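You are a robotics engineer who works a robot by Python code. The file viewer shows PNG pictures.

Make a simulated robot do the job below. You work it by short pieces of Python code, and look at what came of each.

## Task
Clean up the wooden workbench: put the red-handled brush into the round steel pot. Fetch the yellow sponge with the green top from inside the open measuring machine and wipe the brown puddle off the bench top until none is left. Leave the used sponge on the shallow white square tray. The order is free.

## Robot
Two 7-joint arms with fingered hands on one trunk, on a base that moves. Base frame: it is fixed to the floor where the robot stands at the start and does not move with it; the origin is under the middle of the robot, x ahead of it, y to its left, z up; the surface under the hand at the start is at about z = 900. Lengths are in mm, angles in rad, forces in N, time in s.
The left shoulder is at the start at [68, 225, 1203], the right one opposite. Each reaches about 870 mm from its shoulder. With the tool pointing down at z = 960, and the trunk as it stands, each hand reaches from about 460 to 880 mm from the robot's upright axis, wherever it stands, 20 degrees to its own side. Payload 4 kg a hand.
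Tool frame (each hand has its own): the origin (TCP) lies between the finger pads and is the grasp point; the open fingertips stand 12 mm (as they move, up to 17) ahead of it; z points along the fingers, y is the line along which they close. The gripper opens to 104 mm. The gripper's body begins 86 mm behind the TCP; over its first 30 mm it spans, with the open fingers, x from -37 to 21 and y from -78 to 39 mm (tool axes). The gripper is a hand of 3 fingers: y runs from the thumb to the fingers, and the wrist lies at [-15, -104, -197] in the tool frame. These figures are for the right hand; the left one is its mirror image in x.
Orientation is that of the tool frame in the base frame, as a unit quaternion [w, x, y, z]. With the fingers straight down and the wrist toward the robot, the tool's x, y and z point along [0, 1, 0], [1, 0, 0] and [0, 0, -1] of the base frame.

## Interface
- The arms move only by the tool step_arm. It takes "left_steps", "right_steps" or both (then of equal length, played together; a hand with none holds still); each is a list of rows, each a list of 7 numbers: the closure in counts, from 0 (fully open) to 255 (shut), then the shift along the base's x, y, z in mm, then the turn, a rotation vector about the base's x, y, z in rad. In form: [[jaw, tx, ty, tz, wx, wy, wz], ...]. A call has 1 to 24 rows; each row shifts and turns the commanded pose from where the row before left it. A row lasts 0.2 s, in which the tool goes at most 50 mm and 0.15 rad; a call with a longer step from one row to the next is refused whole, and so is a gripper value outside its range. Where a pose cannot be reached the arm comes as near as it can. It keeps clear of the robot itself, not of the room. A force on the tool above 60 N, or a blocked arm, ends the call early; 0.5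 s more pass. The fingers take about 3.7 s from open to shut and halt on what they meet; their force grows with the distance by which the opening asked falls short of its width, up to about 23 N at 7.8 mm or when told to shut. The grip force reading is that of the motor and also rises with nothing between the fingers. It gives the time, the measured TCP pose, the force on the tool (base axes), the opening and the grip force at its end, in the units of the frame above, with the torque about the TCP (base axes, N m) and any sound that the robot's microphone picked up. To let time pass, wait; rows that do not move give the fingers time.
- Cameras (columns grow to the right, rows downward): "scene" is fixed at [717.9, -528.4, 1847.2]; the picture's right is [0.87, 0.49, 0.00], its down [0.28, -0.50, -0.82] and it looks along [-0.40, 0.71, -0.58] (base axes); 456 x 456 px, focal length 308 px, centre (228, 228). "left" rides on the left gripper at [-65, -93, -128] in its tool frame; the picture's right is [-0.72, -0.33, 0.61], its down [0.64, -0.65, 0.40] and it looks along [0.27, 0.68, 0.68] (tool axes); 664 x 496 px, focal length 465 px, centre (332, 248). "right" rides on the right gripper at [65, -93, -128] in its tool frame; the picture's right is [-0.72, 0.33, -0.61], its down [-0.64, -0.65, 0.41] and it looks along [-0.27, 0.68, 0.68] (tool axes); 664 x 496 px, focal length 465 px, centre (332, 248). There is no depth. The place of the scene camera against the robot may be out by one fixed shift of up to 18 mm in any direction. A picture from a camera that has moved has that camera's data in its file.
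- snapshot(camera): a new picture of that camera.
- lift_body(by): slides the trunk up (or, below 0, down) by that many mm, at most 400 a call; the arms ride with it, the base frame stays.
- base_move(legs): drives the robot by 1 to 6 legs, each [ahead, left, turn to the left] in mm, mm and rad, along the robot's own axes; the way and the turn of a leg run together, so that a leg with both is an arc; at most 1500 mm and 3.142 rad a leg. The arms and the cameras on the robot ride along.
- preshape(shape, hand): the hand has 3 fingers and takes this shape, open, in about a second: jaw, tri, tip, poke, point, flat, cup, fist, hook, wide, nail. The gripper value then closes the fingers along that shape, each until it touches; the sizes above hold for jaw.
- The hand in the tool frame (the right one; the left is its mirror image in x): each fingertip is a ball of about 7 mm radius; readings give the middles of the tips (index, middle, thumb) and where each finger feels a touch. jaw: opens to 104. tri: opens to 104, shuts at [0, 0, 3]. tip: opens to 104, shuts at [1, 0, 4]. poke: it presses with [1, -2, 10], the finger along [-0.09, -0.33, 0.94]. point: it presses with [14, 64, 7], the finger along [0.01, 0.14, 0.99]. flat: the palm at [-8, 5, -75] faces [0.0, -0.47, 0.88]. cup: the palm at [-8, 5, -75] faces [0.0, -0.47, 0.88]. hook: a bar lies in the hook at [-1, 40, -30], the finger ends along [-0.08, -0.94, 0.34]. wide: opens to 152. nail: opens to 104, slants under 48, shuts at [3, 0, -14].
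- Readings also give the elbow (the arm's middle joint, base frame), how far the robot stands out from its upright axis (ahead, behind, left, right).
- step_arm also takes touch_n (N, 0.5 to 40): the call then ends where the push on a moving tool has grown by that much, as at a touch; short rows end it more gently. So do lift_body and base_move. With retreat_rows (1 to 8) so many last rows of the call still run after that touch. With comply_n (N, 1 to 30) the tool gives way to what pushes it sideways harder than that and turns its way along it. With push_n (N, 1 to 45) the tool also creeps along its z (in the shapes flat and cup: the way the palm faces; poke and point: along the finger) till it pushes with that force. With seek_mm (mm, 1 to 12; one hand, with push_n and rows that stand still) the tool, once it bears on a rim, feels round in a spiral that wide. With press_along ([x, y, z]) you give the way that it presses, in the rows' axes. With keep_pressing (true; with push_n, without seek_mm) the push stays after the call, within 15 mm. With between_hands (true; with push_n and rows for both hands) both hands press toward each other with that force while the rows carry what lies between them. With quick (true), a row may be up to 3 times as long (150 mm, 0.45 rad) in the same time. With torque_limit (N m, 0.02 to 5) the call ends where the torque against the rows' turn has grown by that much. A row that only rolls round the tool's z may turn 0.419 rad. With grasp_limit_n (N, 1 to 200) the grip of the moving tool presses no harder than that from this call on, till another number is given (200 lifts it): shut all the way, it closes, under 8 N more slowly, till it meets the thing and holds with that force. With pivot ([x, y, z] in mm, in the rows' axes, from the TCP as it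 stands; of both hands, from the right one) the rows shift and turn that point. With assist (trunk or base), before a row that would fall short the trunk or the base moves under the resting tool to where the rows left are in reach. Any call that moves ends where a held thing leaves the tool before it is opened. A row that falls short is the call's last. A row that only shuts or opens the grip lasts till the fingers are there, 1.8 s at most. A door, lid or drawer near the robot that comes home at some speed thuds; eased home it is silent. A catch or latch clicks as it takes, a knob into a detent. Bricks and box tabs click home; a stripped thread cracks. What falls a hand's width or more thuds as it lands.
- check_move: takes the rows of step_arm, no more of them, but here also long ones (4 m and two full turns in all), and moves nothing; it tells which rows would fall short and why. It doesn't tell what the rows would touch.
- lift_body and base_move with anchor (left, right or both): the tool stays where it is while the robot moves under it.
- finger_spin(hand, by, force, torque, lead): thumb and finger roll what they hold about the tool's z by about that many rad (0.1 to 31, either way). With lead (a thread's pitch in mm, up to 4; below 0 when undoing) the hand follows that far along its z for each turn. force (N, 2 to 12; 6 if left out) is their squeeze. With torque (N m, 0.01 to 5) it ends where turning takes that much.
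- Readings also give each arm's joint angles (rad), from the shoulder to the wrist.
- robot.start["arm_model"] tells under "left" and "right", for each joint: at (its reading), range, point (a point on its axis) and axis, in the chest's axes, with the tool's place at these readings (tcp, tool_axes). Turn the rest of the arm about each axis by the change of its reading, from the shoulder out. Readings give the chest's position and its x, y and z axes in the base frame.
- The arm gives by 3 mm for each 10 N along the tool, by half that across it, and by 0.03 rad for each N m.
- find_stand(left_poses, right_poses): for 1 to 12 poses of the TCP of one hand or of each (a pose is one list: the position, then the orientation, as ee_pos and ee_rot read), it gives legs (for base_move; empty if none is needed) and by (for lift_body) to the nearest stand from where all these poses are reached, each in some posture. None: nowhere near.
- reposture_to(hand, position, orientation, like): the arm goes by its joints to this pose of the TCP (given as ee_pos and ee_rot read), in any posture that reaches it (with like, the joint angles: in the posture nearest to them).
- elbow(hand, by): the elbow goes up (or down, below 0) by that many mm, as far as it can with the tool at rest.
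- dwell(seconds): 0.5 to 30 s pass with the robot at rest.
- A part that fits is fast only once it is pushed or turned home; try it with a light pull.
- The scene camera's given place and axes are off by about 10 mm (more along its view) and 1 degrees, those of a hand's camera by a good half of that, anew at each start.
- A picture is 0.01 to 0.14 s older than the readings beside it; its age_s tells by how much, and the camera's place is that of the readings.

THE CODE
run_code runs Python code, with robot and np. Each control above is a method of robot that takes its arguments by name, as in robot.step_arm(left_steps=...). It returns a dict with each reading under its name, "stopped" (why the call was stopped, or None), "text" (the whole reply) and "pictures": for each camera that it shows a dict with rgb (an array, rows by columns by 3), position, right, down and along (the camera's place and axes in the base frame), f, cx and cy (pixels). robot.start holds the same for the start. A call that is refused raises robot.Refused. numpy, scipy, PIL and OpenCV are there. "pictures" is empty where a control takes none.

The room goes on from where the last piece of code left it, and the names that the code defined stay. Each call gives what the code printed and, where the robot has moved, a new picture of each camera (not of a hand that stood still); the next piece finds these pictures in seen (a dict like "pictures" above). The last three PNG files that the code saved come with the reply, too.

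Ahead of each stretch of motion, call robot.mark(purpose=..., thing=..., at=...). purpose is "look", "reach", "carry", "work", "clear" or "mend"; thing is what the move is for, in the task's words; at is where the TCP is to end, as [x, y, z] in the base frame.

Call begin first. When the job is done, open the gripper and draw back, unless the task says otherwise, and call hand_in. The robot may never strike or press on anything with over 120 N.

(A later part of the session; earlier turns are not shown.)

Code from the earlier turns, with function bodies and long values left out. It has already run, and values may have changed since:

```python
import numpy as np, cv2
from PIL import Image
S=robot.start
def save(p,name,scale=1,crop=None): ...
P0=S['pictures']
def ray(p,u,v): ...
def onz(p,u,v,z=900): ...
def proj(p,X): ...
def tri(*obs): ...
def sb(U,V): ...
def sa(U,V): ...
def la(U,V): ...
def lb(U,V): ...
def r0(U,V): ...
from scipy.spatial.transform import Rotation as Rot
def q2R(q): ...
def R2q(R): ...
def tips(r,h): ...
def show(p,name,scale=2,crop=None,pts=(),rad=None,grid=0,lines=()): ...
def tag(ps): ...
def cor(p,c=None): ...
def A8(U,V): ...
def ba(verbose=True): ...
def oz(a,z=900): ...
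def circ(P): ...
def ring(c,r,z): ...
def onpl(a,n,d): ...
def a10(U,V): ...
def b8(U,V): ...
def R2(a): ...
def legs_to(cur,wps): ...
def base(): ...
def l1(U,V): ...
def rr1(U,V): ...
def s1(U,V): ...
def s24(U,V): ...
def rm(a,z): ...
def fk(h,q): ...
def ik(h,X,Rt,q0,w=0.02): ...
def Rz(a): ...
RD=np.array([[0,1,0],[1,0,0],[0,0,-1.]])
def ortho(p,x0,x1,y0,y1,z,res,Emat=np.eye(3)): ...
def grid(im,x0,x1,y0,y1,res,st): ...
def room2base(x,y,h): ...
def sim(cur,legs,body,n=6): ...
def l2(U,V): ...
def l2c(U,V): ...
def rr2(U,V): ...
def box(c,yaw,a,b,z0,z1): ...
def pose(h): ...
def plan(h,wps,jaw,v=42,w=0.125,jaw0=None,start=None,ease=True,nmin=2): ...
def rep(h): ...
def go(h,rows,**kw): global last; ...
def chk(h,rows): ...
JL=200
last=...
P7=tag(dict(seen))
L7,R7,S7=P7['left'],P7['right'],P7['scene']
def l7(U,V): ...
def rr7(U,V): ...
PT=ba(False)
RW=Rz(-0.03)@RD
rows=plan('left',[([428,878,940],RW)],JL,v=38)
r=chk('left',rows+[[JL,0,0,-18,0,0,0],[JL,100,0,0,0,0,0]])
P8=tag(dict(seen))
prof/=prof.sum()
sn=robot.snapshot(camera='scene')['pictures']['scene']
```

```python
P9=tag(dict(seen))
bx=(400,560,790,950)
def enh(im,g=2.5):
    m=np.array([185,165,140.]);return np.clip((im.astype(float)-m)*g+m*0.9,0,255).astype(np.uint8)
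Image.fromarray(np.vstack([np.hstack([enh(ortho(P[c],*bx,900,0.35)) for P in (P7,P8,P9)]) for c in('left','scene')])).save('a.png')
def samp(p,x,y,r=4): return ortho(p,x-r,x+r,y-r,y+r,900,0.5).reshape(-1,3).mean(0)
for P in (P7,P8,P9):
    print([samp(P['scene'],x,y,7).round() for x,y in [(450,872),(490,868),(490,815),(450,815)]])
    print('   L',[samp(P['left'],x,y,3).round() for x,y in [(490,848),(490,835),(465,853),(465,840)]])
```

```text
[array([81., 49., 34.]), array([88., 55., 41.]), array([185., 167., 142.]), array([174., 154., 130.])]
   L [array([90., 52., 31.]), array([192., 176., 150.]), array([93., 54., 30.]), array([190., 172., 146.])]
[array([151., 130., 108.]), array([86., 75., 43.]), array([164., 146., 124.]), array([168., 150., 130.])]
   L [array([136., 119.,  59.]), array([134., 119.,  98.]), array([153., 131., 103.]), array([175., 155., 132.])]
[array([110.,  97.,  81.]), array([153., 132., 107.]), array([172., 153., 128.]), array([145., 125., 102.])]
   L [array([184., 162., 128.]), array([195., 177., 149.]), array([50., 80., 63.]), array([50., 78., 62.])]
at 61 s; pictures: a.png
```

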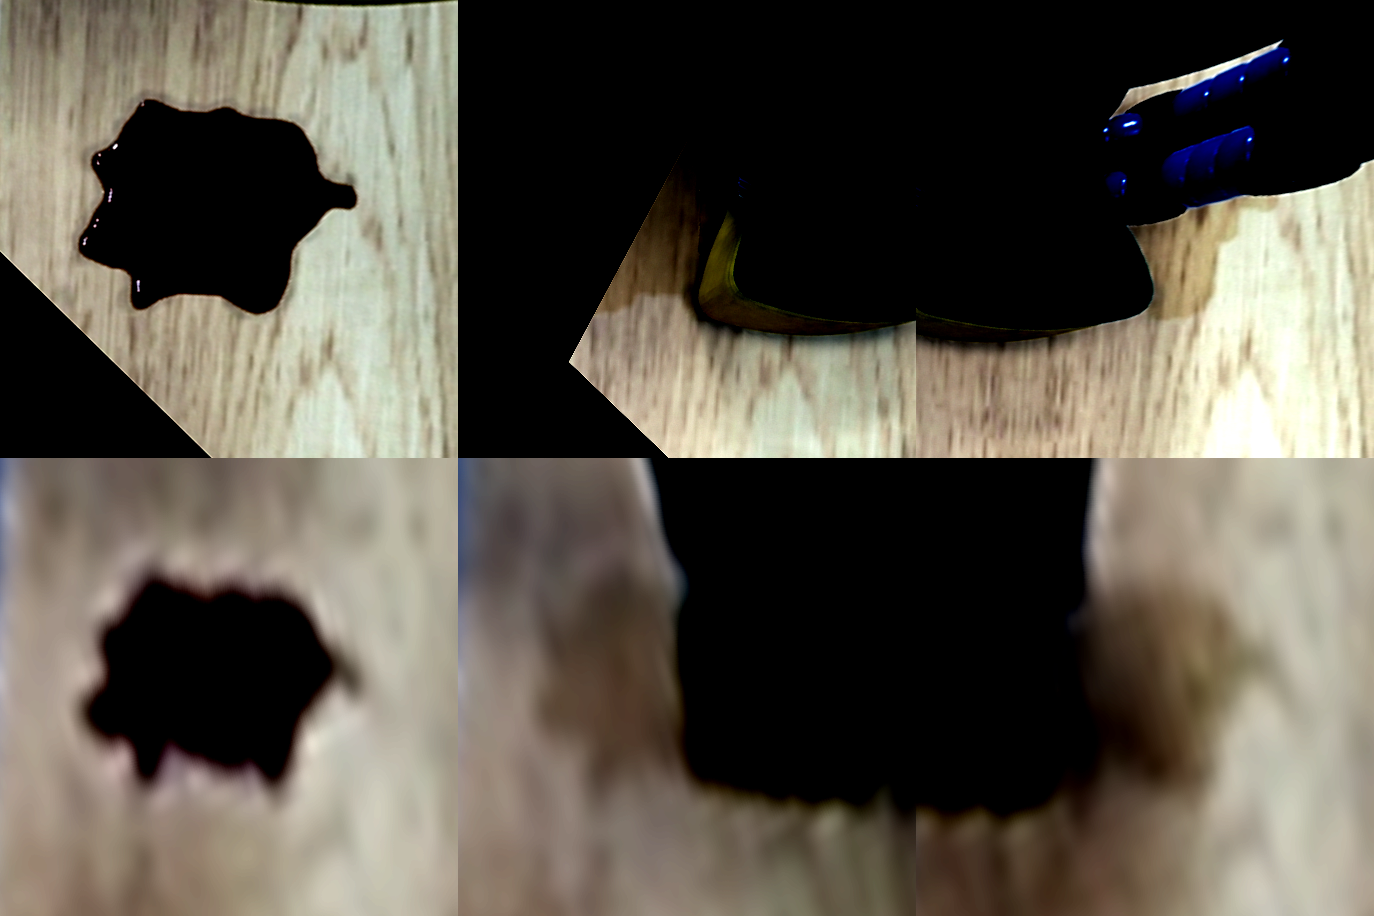

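```python
prof=np.array([4,8]+[11]*8+[7,3.]);prof/=prof.sum()
go('left',[[JL,108*d,3*d,0,0,0,0] for d in prof]+[[JL,-108*d,-3*d,0,0,0,0] for d in prof],push_n=6)
P10=tag({c:robot.snapshot(camera=c)['pictures'][c] for c in('scene','left')})
def cmp(Ps):
    Image.fromarray(np.vstack([np.hstack([enh(ortho(P[c],*bx,900,0.35)) for P in Ps]) for c in('left','scene')])).save('a.png')
    for P in Ps:
        print([samp(P['scene'],x,y,7).round() for x,y in [(450,872),(490,868),(490,815),(450,815)]])
        print('   L',[samp(P['left'],x,y,3).round() for x,y in [(490,848),(490,835),(465,853),(465,840)]])
cmp((P7,P9,P10))
```

```text
stopped None t 66.1
{'left_ee_pos': [419.9, 877.4, 919.0], 'left_ee_rot': [0.001, 0.717, 0.697, 0.001], 'left_wrist_force': [3.1, 1.0, 5.5], 'left_wrist_torque': [0.02, -0.09, -0.02], 'left_gripper_width': 31.4, 'left_finger_force': 7.9, 'left_shape': 'jaw', 'left_fingertips': [[-5.8, 20.7, 2.6], [11.2, 20.3, 3.2], [0.0, -25.4, 3.6]], 'left_joint angles': [-0.267, 1.11, 0.101, 2.407, 0.756, -1.251, 0.661], 'left_elbow': [52.2, 1069.0, 1064.7], "left joints allow a turn about the tool's z of": [4.014, -0.873], 'trunk travel left (down, up)': [-618.0, 322.0], 'robot x, y, heading': [-6.0, 553.0, -0.036], 'stands out': [637.0, 340.0, 594.0, 341.0], 'chest position': [-3.8, 557.7, 1201.6]}
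[array([81., 49., 34.]), array([88., 55., 41.]), array([185., 167., 142.]), array([174., 154., 130.])]
   L [array([90., 52., 31.]), array([192., 176., 150.]), array([93., 54., 30.]), array([190., 172., 146.])]
[array([110.,  97.,  81.]), array([153., 132., 107.]), array([172., 153., 128.]), array([145., 125., 102.])]
   L [array([184., 162., 128.]), array([195., 177., 149.]), array([50., 80., 63.]), array([50., 78., 62.])]
[array([108.,  97.,  80.]), array([155., 136., 110.]), array([172., 152., 127.]), array([144., 123., 102.])]
   L [array([170., 151., 121.]), array([179., 162., 136.]), array([46., 74., 59.]), array([48., 72., 58.])]
at 66 s; pictures: scene, a.png
```

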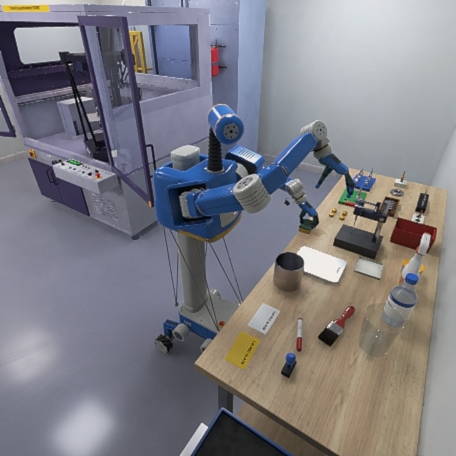

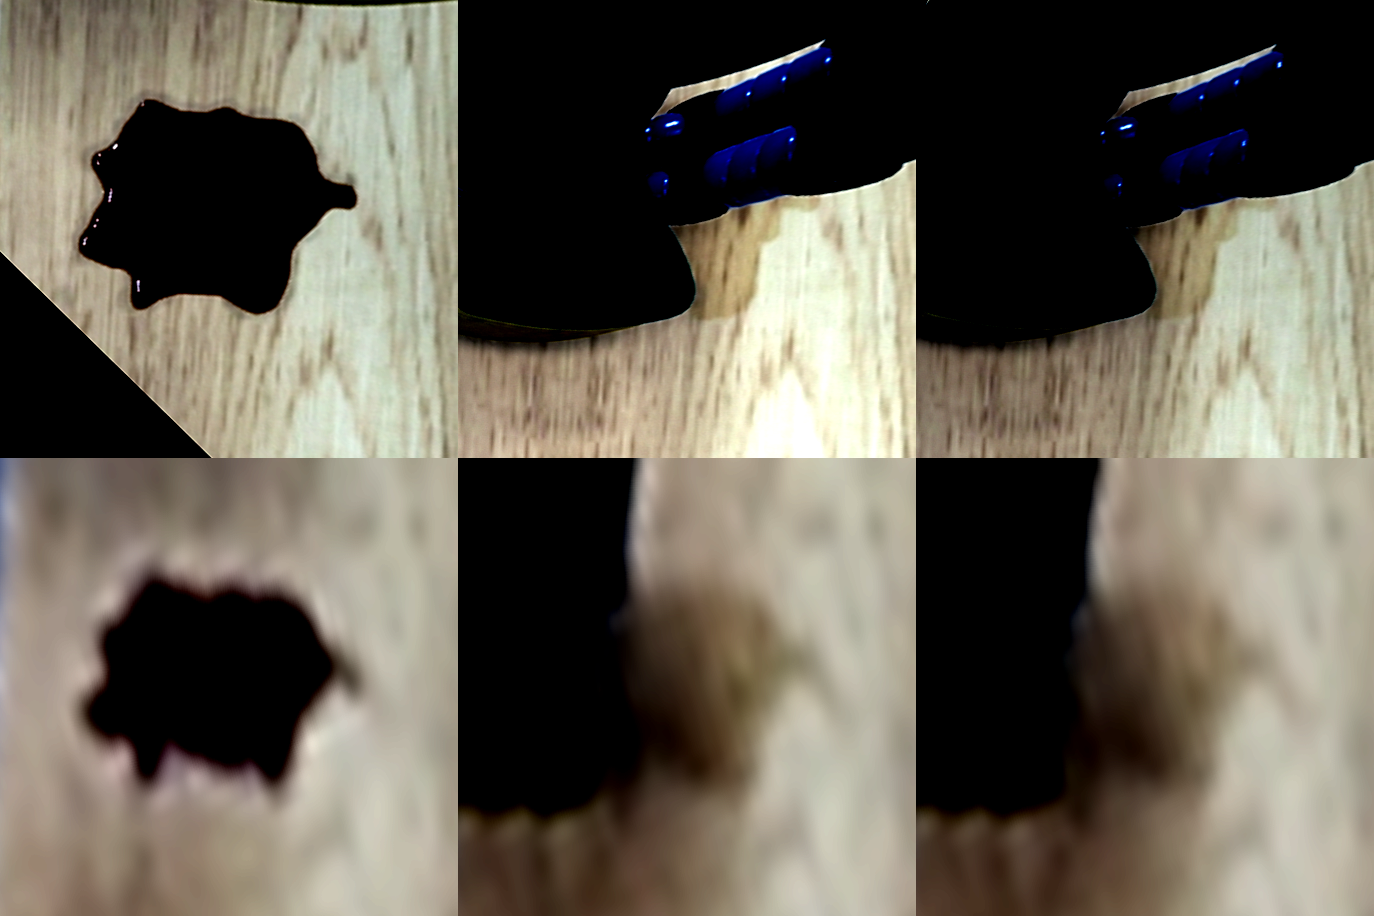

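```python
last=robot.dwell(seconds=5);rep('left')
P11=tag({c:robot.snapshot(camera=c)['pictures'][c] for c in('scene','left')})
cmp((P9,P10,P11))
for P in (P9,P10,P11): print(samp(P['left'],490,848,3)/samp(P['left'],490,835,3),samp(P['left'],499,865,4)/samp(P['left'],516,865,4))
```

```text
stopped None t 71.1
{'left_ee_pos': [419.7, 877.4, 919.0], 'left_ee_rot': [0.001, 0.717, 0.697, 0.001], 'left_wrist_force': [4.1, 0.1, 5.5], 'left_mean force': [3.76, 0.06, 5.67], 'left_wrist_torque': [-0.01, -0.07, -0.02], 'left_gripper_width': 31.4, 'left_finger_force': 8.2, 'left_shape': 'jaw', 'left_fingertips': [[-5.8, 20.7, 2.6], [11.2, 20.3, 3.2], [0.0, -25.4, 3.6]], 'left_joint angles': [-0.265, 1.11, 0.101, 2.409, 0.756, -1.253, 0.661], 'left_elbow': [52.2, 1069.0, 1064.7], 'trunk travel left (down, up)': [-618.0, 322.0], 'robot x, y, heading': [-6.0, 553.0, -0.036], 'stands out': [637.0, 340.0, 595.0, 341.0], 'chest position': [-3.8, 557.8, 1201.6]}
[array([110.,  97.,  81.]), array([153., 132., 107.]), array([172., 153., 128.]), array([145., 125., 102.])]
   L [array([184., 162., 128.]), array([195., 177., 149.]), array([50., 80., 63.]), array([50., 78., 62.])]
[array([108.,  97.,  80.]), array([155., 136., 110.]), array([172., 152., 127.]), array([144., 123., 102.])]
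   L [array([170., 151., 121.]), array([179., 162., 136.]), array([46., 74., 59.]), array([48., 72., 58.])]
[array([108.,  97.,  81.]), array([159., 140., 116.]), array([172., 153., 127.]), array([145., 123., 101.])]
   L [array([178., 160., 131.]), array([185., 167., 141.]), array([48., 77., 61.]), array([51., 75., 60.])]
[0.939 0.913 0.859] [0.902 0.841 0.77 ]
[0.949 0.932 0.889] [0.924 0.871 0.809]
[0.965 0.955 0.928] [0.94  0.892 0.84 ]
at 71 s; pictures: scene, a.png
```

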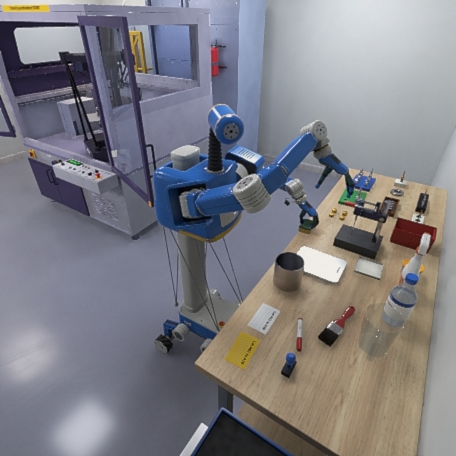

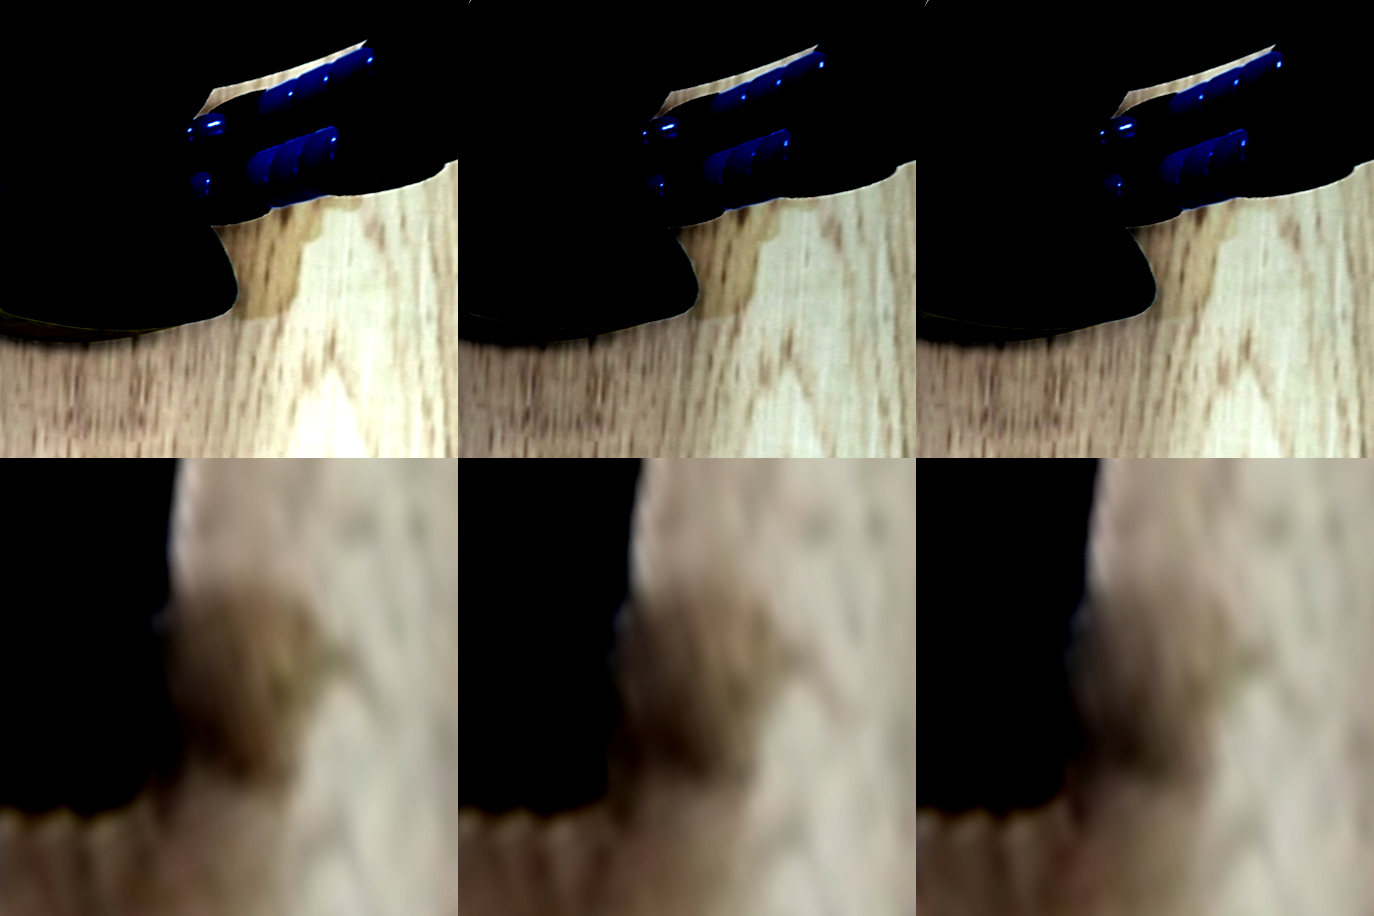

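```python
TC=np.mean([PT[k] for k in('tray FL','tray NL','tray FR','tray NR')],0);print(TC)
robot.mark(purpose='carry',thing='used sponge',at=[float(TC[0]),float(TC[1]),925])
p,R=pose('left')
go('left',plan('left',[(p+[2,0,25],None),([440,862,990],Rz(0.0)@RD)],JL,v=28))
P12=tag({c:robot.snapshot(camera=c)['pictures'][c] for c in('scene','left')})
o=ortho(P12['scene'],420,535,825,930,900,1.0).astype(float)
print('darkest',o.sum(2).min()/3,'max red ratio',(o[...,0]/o[...,2]).max())
save(P12['scene'],'a.png',12,(290,195,365,255))
```

```text
[761.744 707.282 907.695]
stopped None t 72.5
{'left_ee_pos': [440.2, 861.1, 986.4], 'left_ee_rot': [-0.001, 0.709, 0.706, -0.002], 'left_wrist_force': [0.1, 0.2, -0.4], 'left_wrist_torque': [-0.01, -0.01, 0.0], 'left_gripper_width': 31.2, 'left_finger_force': 7.9, 'left_shape': 'jaw', 'left_fingertips': [[-5.8, 20.7, 2.6], [11.2, 20.3, 3.2], [0.0, -25.4, 3.6]], 'left_joint angles': [-0.047, 1.199, 0.126, 2.428, 0.922, -1.435, 0.764], 'left_elbow': [105.0, 1078.6, 1087.7], "left joints allow a turn about the tool's z of": [4.014, -1.92], 'trunk travel left (down, up)': [-618.0, 322.0], 'robot x, y, heading': [-6.0, 553.0, -0.036], 'stands out': [637.0, 340.0, 606.0, 340.0], 'chest position': [-3.8, 558.4, 1201.6]}
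darkest 66.33333333333333 max red ratio 2.5277777777777777
at 73 s; pictures: scene, left, a.png
```

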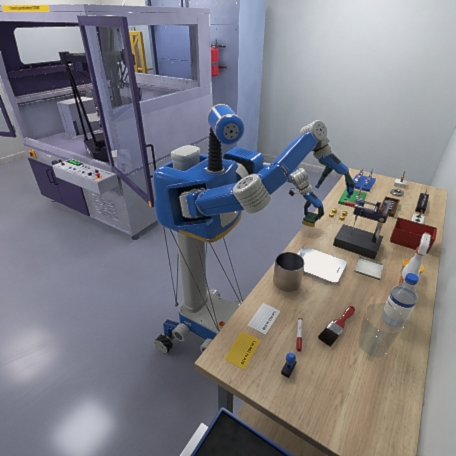

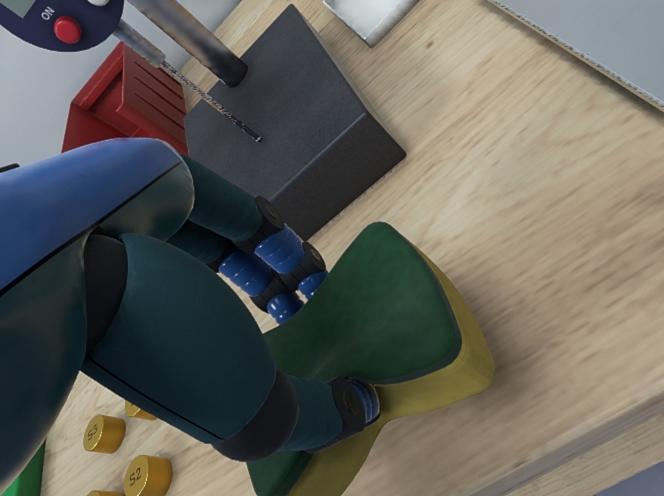

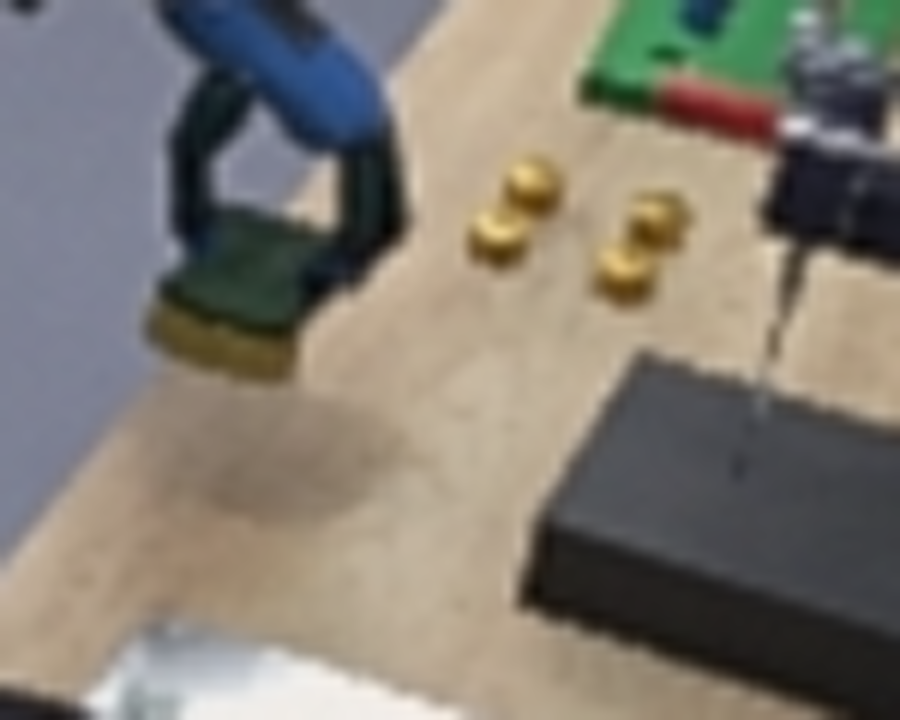

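```python
print('ON btn',tri((cor(L7),320+70/4,158/4),(cor(P12['left']),67,30)))
last=robot.base_move(legs=[[0,-150,0]]);rep('left')
RT=Rz(0.0)@RD
rows=plan('left',[([TC[0]-60,TC[1]-4,975],RT),([TC[0],TC[1]-2,955],RT)],JL,v=38)
r=chk('left',rows+[[JL,0,0,-30,0,0,0]])
P13=tag({c:robot.snapshot(camera=c)['pictures'][c] for c in('scene','left','right')});r13=last
save(P13['scene'],'a.png',10,(270,170,395,290))
```

```text
ON btn (array([ 630.451,  881.405, 1080.297]), [array([-0. , -0.1]), array([0. , 0.2])])
stopped None t 74.5
{'left_ee_pos': [433.9, 710.6, 986.8], 'left_ee_rot': [-0.002, 0.708, 0.706, -0.001], 'left_wrist_force': [-0.1, 0.6, -0.4], 'left_wrist_torque': [0.02, 0.02, 0.01], 'left_gripper_width': 30.7, 'left_finger_force': 7.6, 'left_shape': 'jaw', 'left_fingertips': [[-5.8, 20.7, 2.6], [11.2, 20.3, 3.2], [0.0, -25.4, 3.6]], 'left_joint angles': [-0.049, 1.197, 0.126, 2.429, 0.92, -1.435, 0.764], 'left_elbow': [95.8, 926.5, 1089.1], 'trunk travel left (down, up)': [-618.0, 322.0], 'robot x, y, heading': [-12.7, 403.6, -0.034], 'stands out': [637.0, 341.0, 604.0, 343.0], 'chest position': [-8.9, 406.3, 1201.1]}
every row is in reach
left fingertips at the last pose, as now bent (base frame): [[780.0, 700.0, 921.0], [781.0, 717.0, 920.0], [735.0, 707.0, 921.0]]
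at 75 s; pictures: scene, right, left, a.png
```

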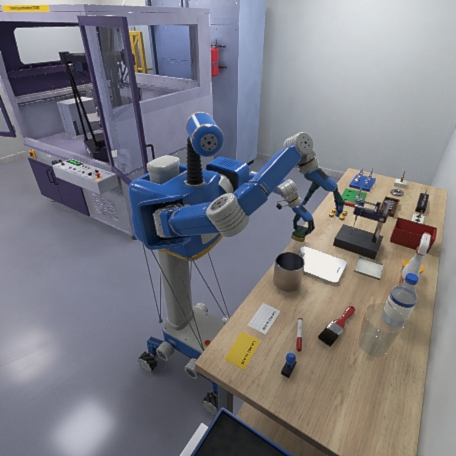

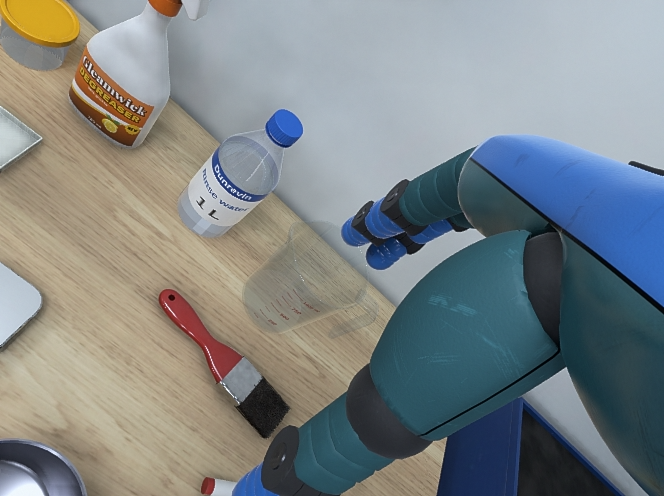

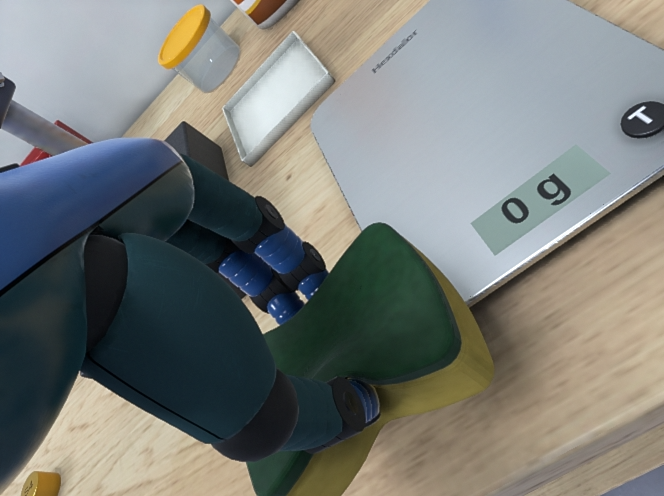

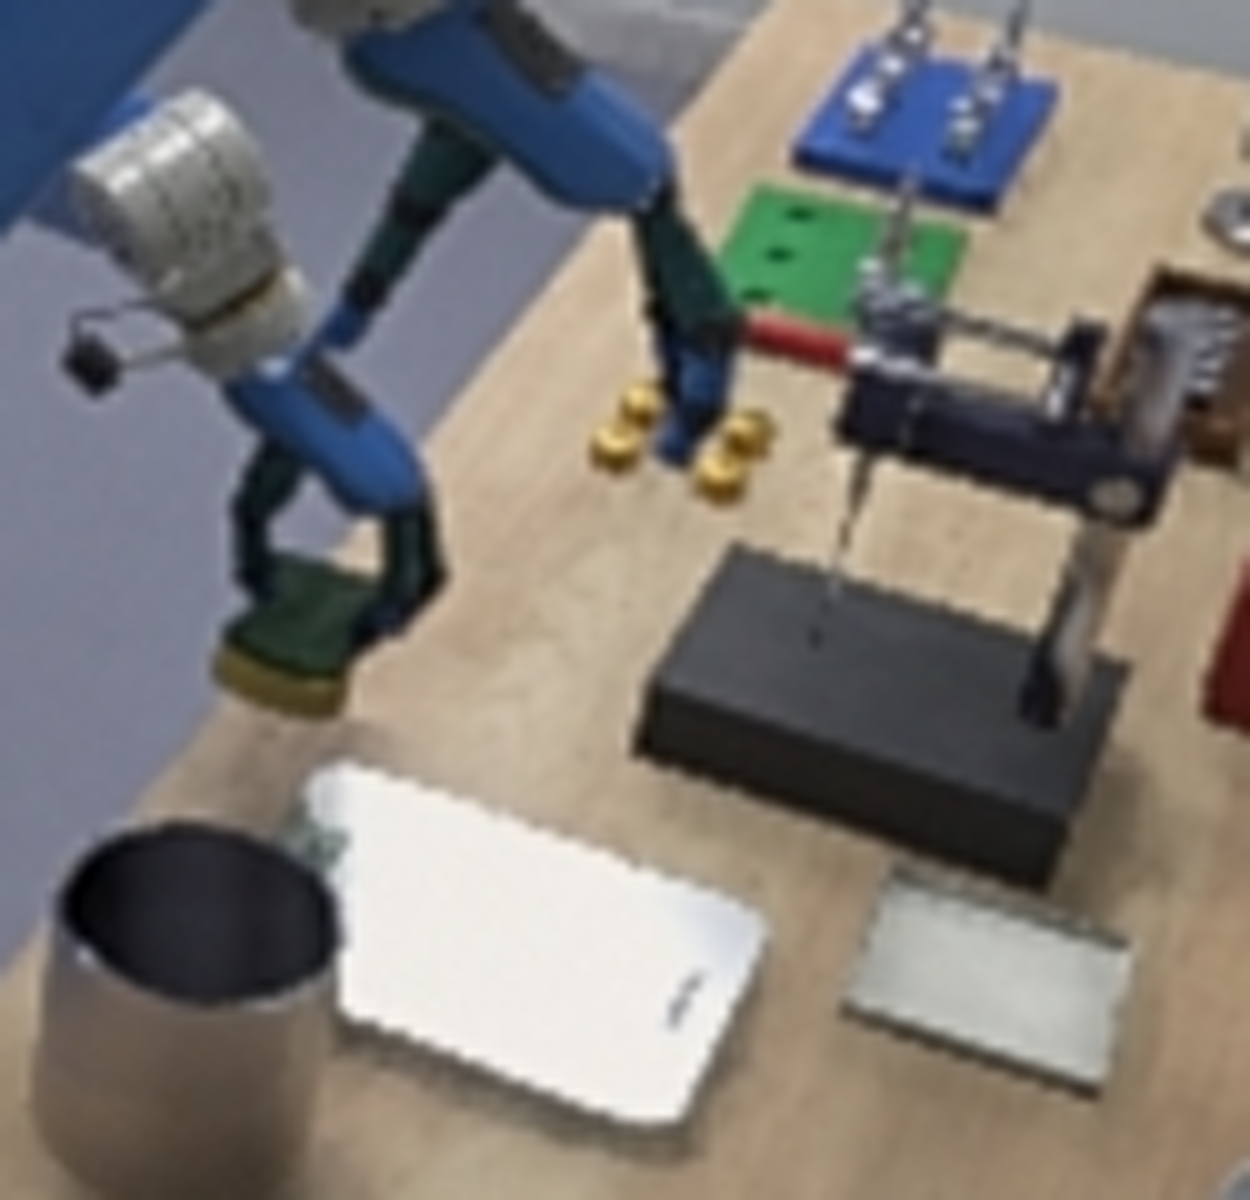

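```python
go('left',rows)
P14=tag({c:robot.snapshot(camera=c)['pictures'][c] for c in('scene','left')})
TR=[[PT[k] for k in('tray FL','tray FR','tray NR','tray NL','tray FL')]]
show(cor(P13['left']),'a.png',6,(200,15,350,180),lines=TR)
show(cor(P14['left']),'b.png',3,(200,150,600,496),lines=TR)
show(cor(P14['scene']),'c.png',10,(310,190,410,295),lines=TR,pts=tips(last,'left'))
```

```text
stopped None t 77.4
{'left_ee_pos': [760.2, 706.5, 953.1], 'left_ee_rot': [-0.002, 0.708, 0.706, -0.003], 'left_wrist_force': [0.4, 0.2, 0.1], 'left_wrist_torque': [-0.01, -0.02, 0.01], 'left_gripper_width': 30.7, 'left_finger_force': 8.1, 'left_shape': 'jaw', 'left_fingertips': [[-5.8, 20.7, 2.6], [11.2, 20.3, 3.2], [0.0, -25.4, 3.6]], 'left_joint angles': [0.941, 0.733, -0.457, 1.061, 0.785, -1.171, 0.274], 'left_elbow': [342.9, 780.7, 1100.6], "left joints allow a turn about the tool's z of": [0.698, -1.222], 'trunk travel left (down, up)': [-618.0, 322.0], 'robot x, y, heading': [-10.8, 406.0, -0.032], 'stands out': [821.0, 341.0, 463.0, 341.0], 'chest position': [-8.0, 407.2, 1201.5]}
at 77 s; pictures: scene, left, a.png, b.png, c.png
```

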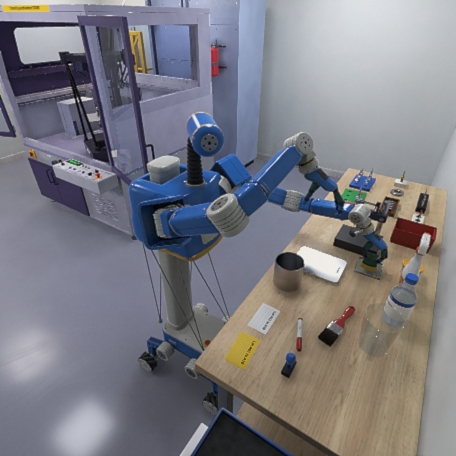

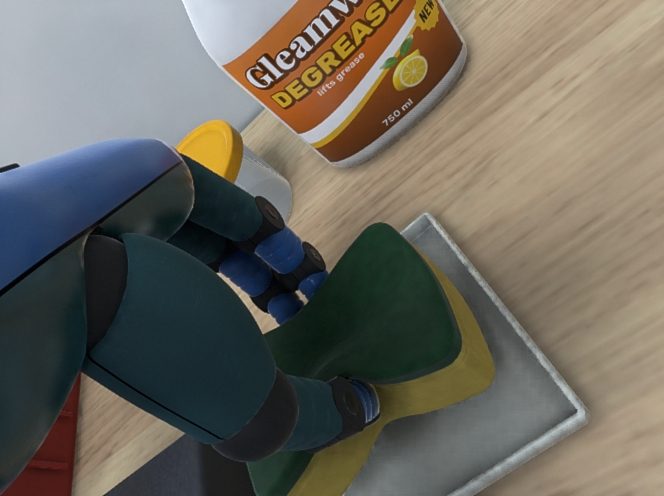

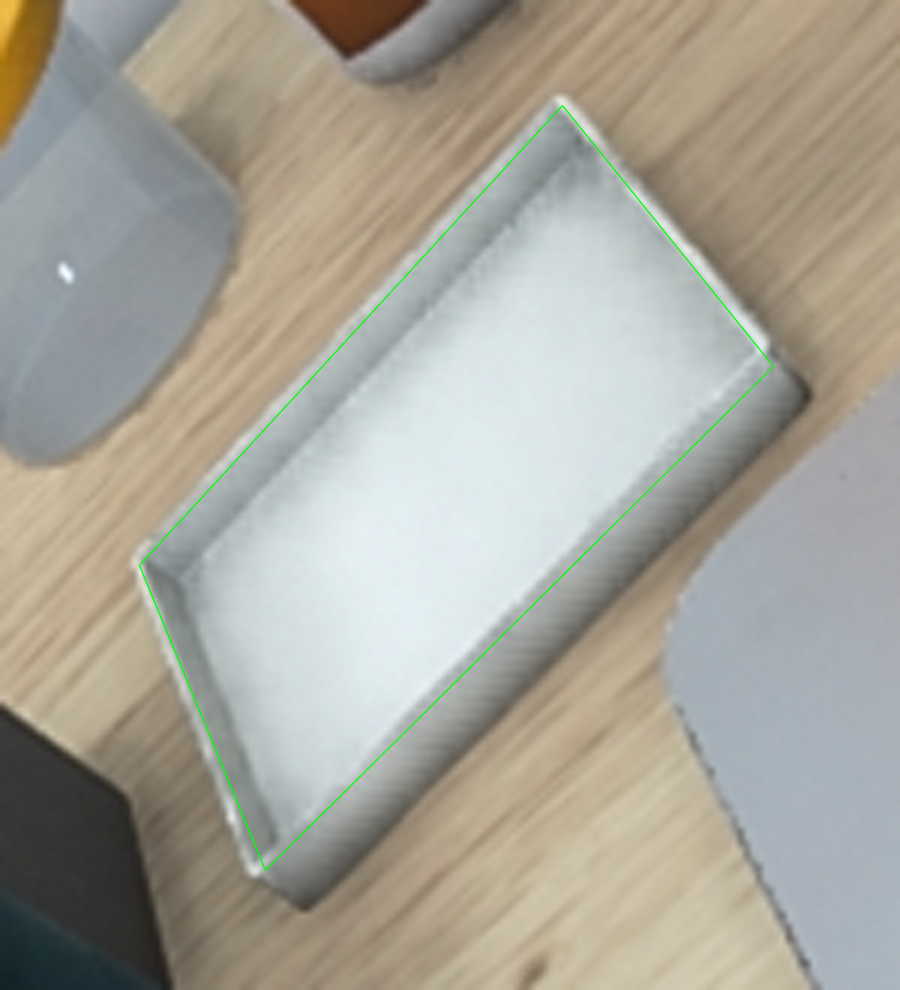

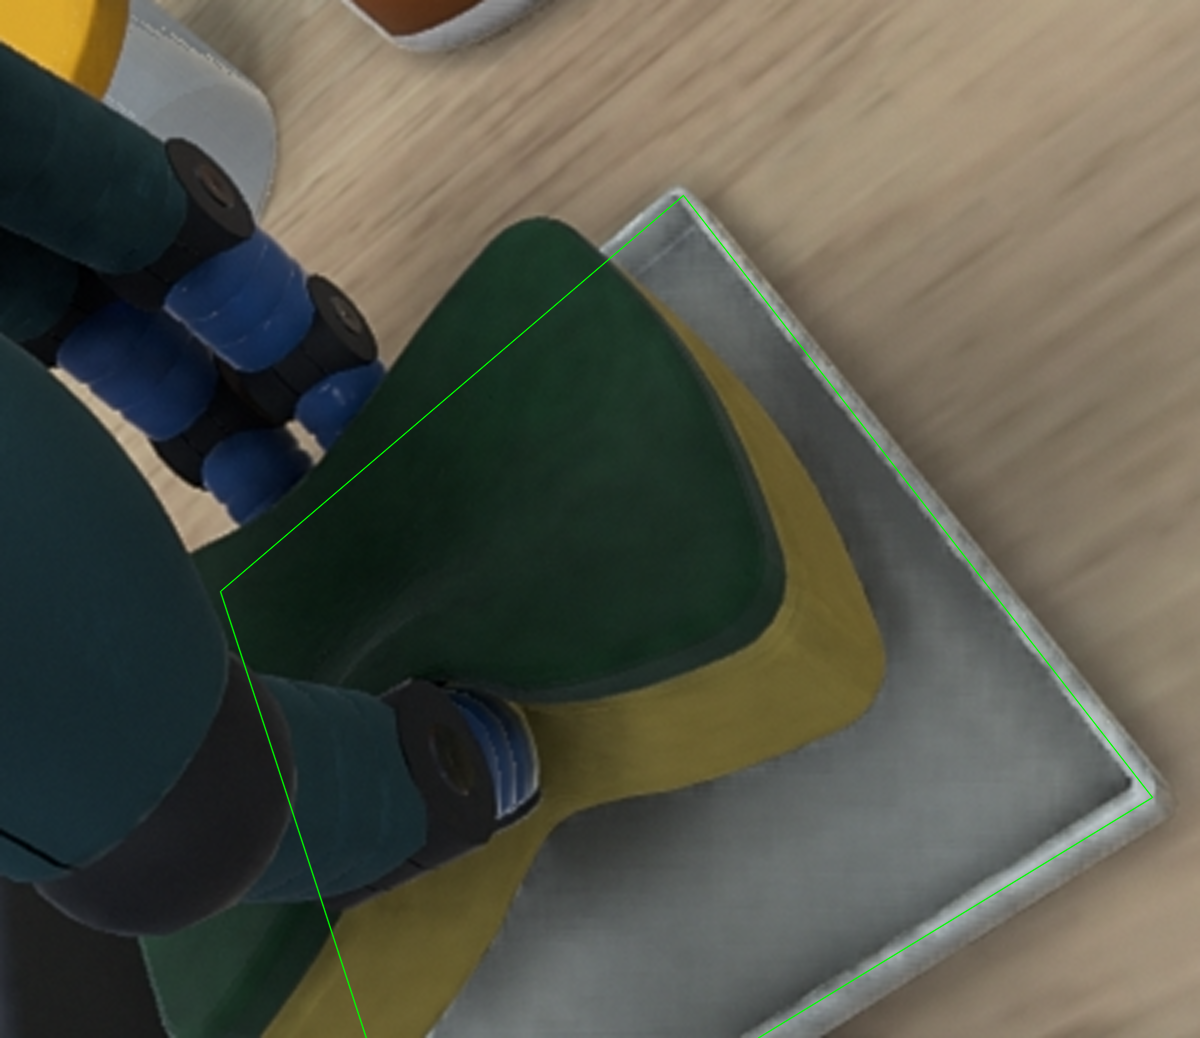

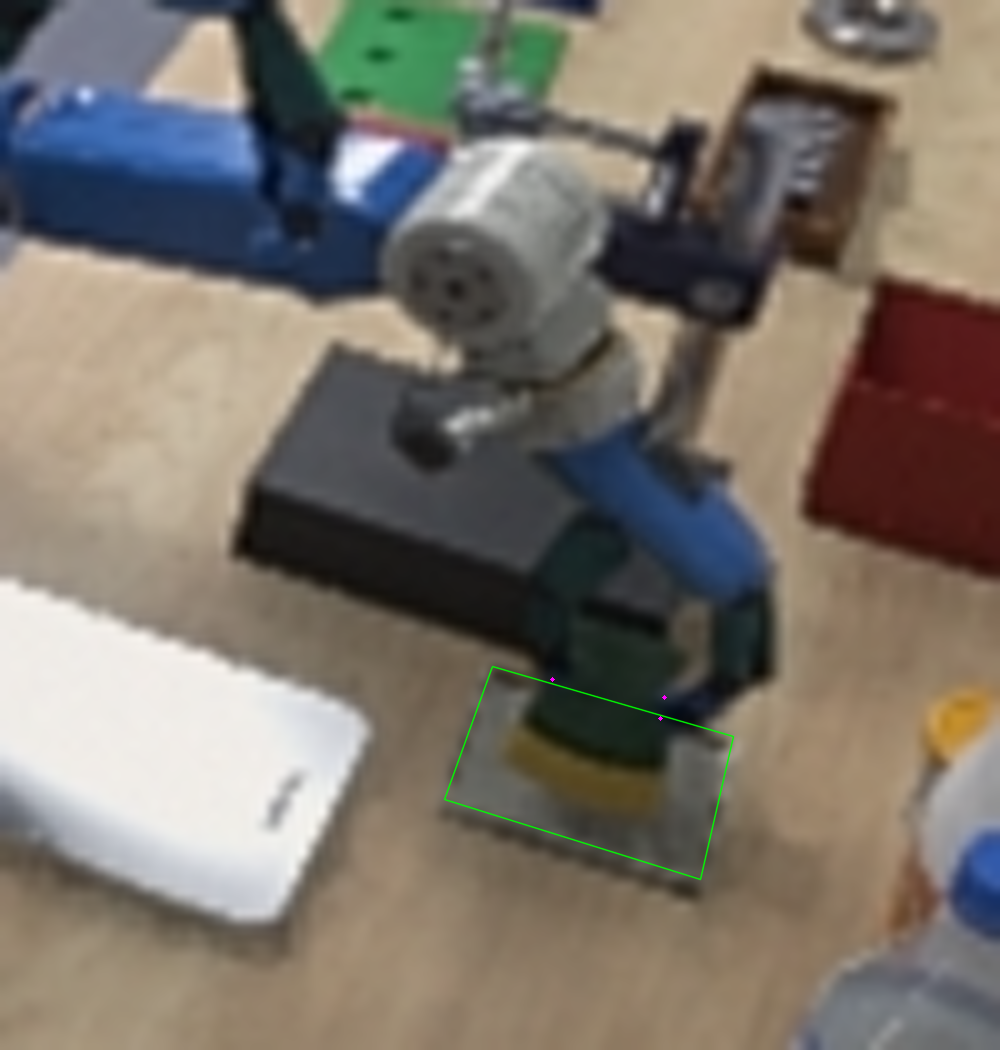

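```python
p,R=pose('left');d=np.array([763.5,705,922])-p
go('left',[[JL,d[0]/3,d[1]/3,-5,0,0,0]]*3+[[JL,0,0,(d[2]+15)/6,0,0,0]]*6,touch_n=2)
P15=tag({c:robot.snapshot(camera=c)['pictures'][c] for c in('scene','left')})
show(cor(P15['scene']),'c.png',12,(335,225,410,295))
```

```text
stopped stopped in row 9 (left hand): the force on the tool changed by as much as was asked; the commanded pose now lies on the row's line, as far along as the tool got t 79.6
{'left_ee_pos': [765.5, 704.8, 930.3], 'left_ee_rot': [-0.001, 0.708, 0.706, -0.002], 'left_wrist_force': [0.0, -0.2, 0.2], 'left_wrist_torque': [0.01, 0.01, 0.01], 'left_gripper_width': 30.7, 'left_finger_force': 8.1, 'left_shape': 'jaw', 'left_fingertips': [[-5.8, 20.7, 2.6], [11.2, 20.3, 3.2], [0.0, -25.4, 3.6]], 'left_joint angles': [0.923, 0.707, -0.464, 1.023, 0.768, -1.122, 0.265], 'left_elbow': [340.1, 769.8, 1091.1], "left joints allow a turn about the tool's z of": [0.698, -1.222], 'trunk travel left (down, up)': [-618.0, 322.0], 'robot x, y, heading': [-10.8, 406.0, -0.032], 'stands out': [823.0, 341.0, 457.0, 341.0], 'chest position': [-8.2, 407.4, 1201.5], 'stopped in row 9 (left hand)': "the force on the tool changed by as much as was asked; the commanded pose now lies on the row's line, as far along as the tool got"}
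at 80 s; pictures: scene, left, c.png
```

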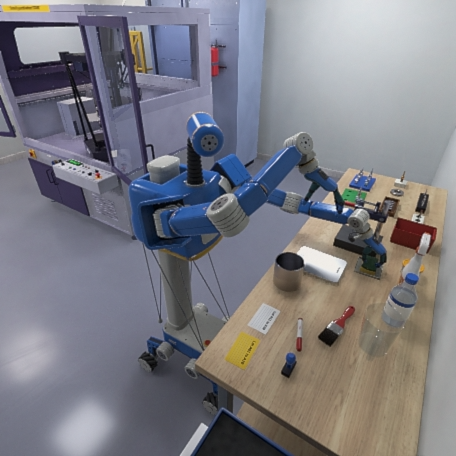

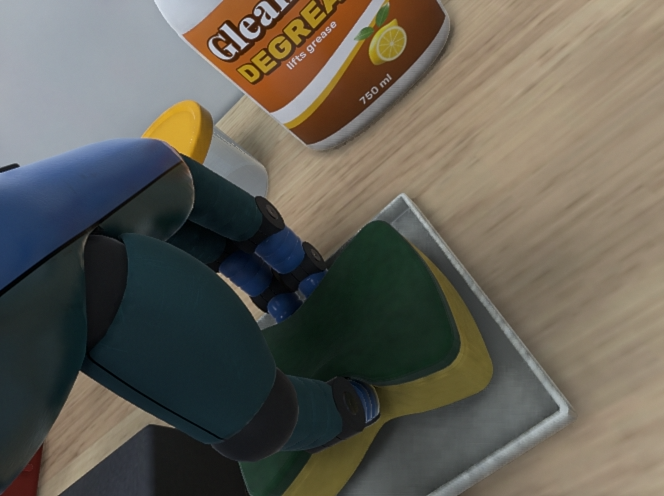

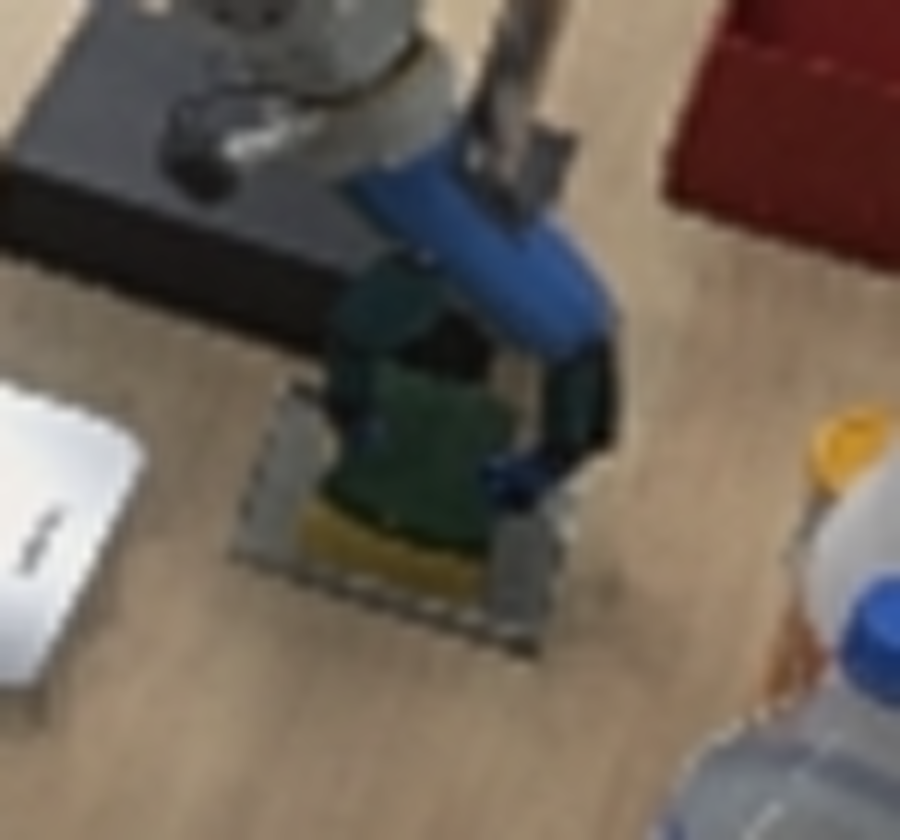

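```python
L15=P15['left']
print([oz((L15,*a),z) for a,z in [((470,303),906),((492,365),906),((447,297),934),((459,345),934),((241,463),934)]])
show(cor(L15),'b.png',3,(200,150,600,496),lines=TR+box([763,707.3],0,64,92,903,934))
```

```text
[array([754.8, 657.8, 906. ]), array([731.7, 664.2, 906. ]), array([745.4, 658.8, 934. ]), array([730.4, 664. , 934. ]), array([744.3, 754.3, 934. ])]
at 80 s; pictures: b.png
```

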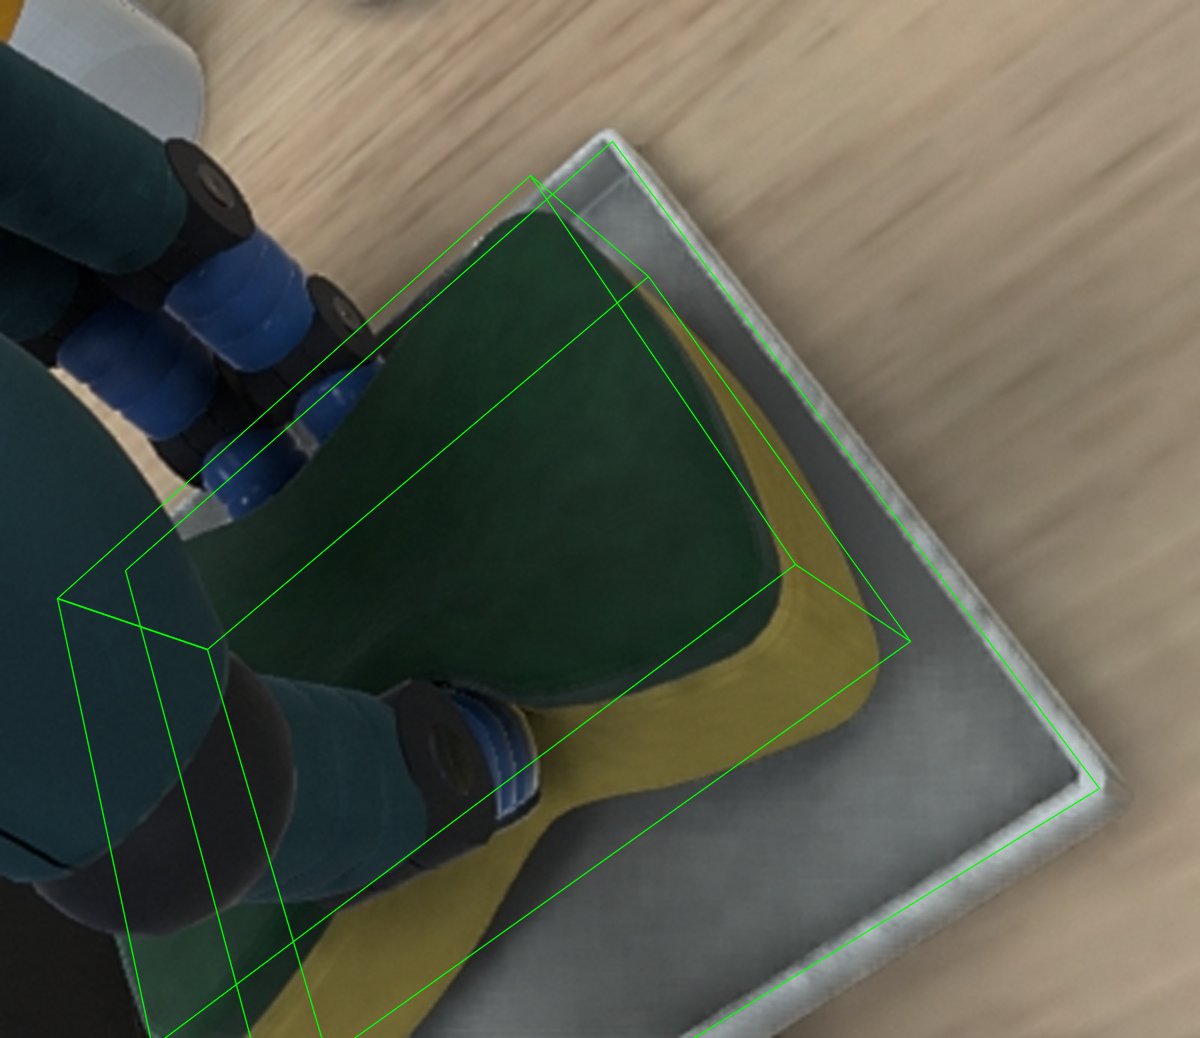

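```python
PK=np.array([330,880,1200.])
robot.mark(purpose='clear',thing='used sponge',at=PK.tolist())
go('left',[[58,0,0,0,0,0,0]])
def Rx(a): return Rot.from_rotvec([a,0,0]).as_matrix()
def Ry(a): return Rot.from_rotvec([0,a,0]).as_matrix()
def vcam(h,p,R):
    p0,R0_=np.array(S[h+'_ee_pos']),q2R(S[h+'_ee_rot']);c=dict(cor(P0[h]));M=R@R0_.T
    c['position']=p+M@(c['position']-p0)
    for k in('right','down','along'): c[k]=M@c[k]
    return c
for ya,pi in [(-0.6,0.3),(-0.8,0.35),(-0.7,0.45)]:
    Rk=Rz(ya)@Ry(-pi)@RD;c=vcam('left',PK,Rk)
    print(ya,pi,[proj(c,X).round().tolist() for X in [(430,910,900),(524,880,900),(450,840,900),(467,443,1020),(467,443,1150),(700,300,1000)]])
```

```text
stopped None t 80.7
{'left_ee_pos': [765.7, 705.1, 929.8], 'left_ee_rot': [0.0, 0.708, 0.706, -0.003], 'left_wrist_force': [-0.3, -0.5, -0.7], 'left_mean force': [-0.48, -0.18, 0.43], 'left_wrist_torque': [0.0, 0.01, 0.05], 'left_gripper_width': 80.0, 'left_finger_force': 0.0, 'left_shape': 'jaw', 'left_fingertips': [[-5.9, 47.5, 4.7], [10.9, 47.0, 4.4], [-1.0, -49.0, 3.0]], 'left_joint angles': [0.923, 0.707, -0.464, 1.021, 0.768, -1.121, 0.264], 'left_elbow': [340.1, 769.8, 1091.1], "left joints allow a turn about the tool's z of": [0.698, -1.222], 'trunk travel left (down, up)': [-618.0, 322.0], 'robot x, y, heading': [-10.8, 406.0, -0.032], 'stands out': [839.0, 341.0, 457.0, 341.0], 'chest position': [-8.2, 407.4, 1201.5]}
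-0.6 0.3 [[498.0, 528.0], [434.0, 447.0], [513.0, 440.0], [597.0, 36.0], [536.0, -75.0], [487.0, 35.0]]
-0.8 0.35 [[506.0, 579.0], [427.0, 502.0], [507.0, 480.0], [527.0, 96.0], [463.0, 6.0], [429.0, 106.0]]
-0.7 0.45 [[528.0, 610.0], [453.0, 518.0], [538.0, 506.0], [592.0, 101.0], [526.0, 7.0], [490.0, 110.0]]
at 81 s; pictures: scene, left
```

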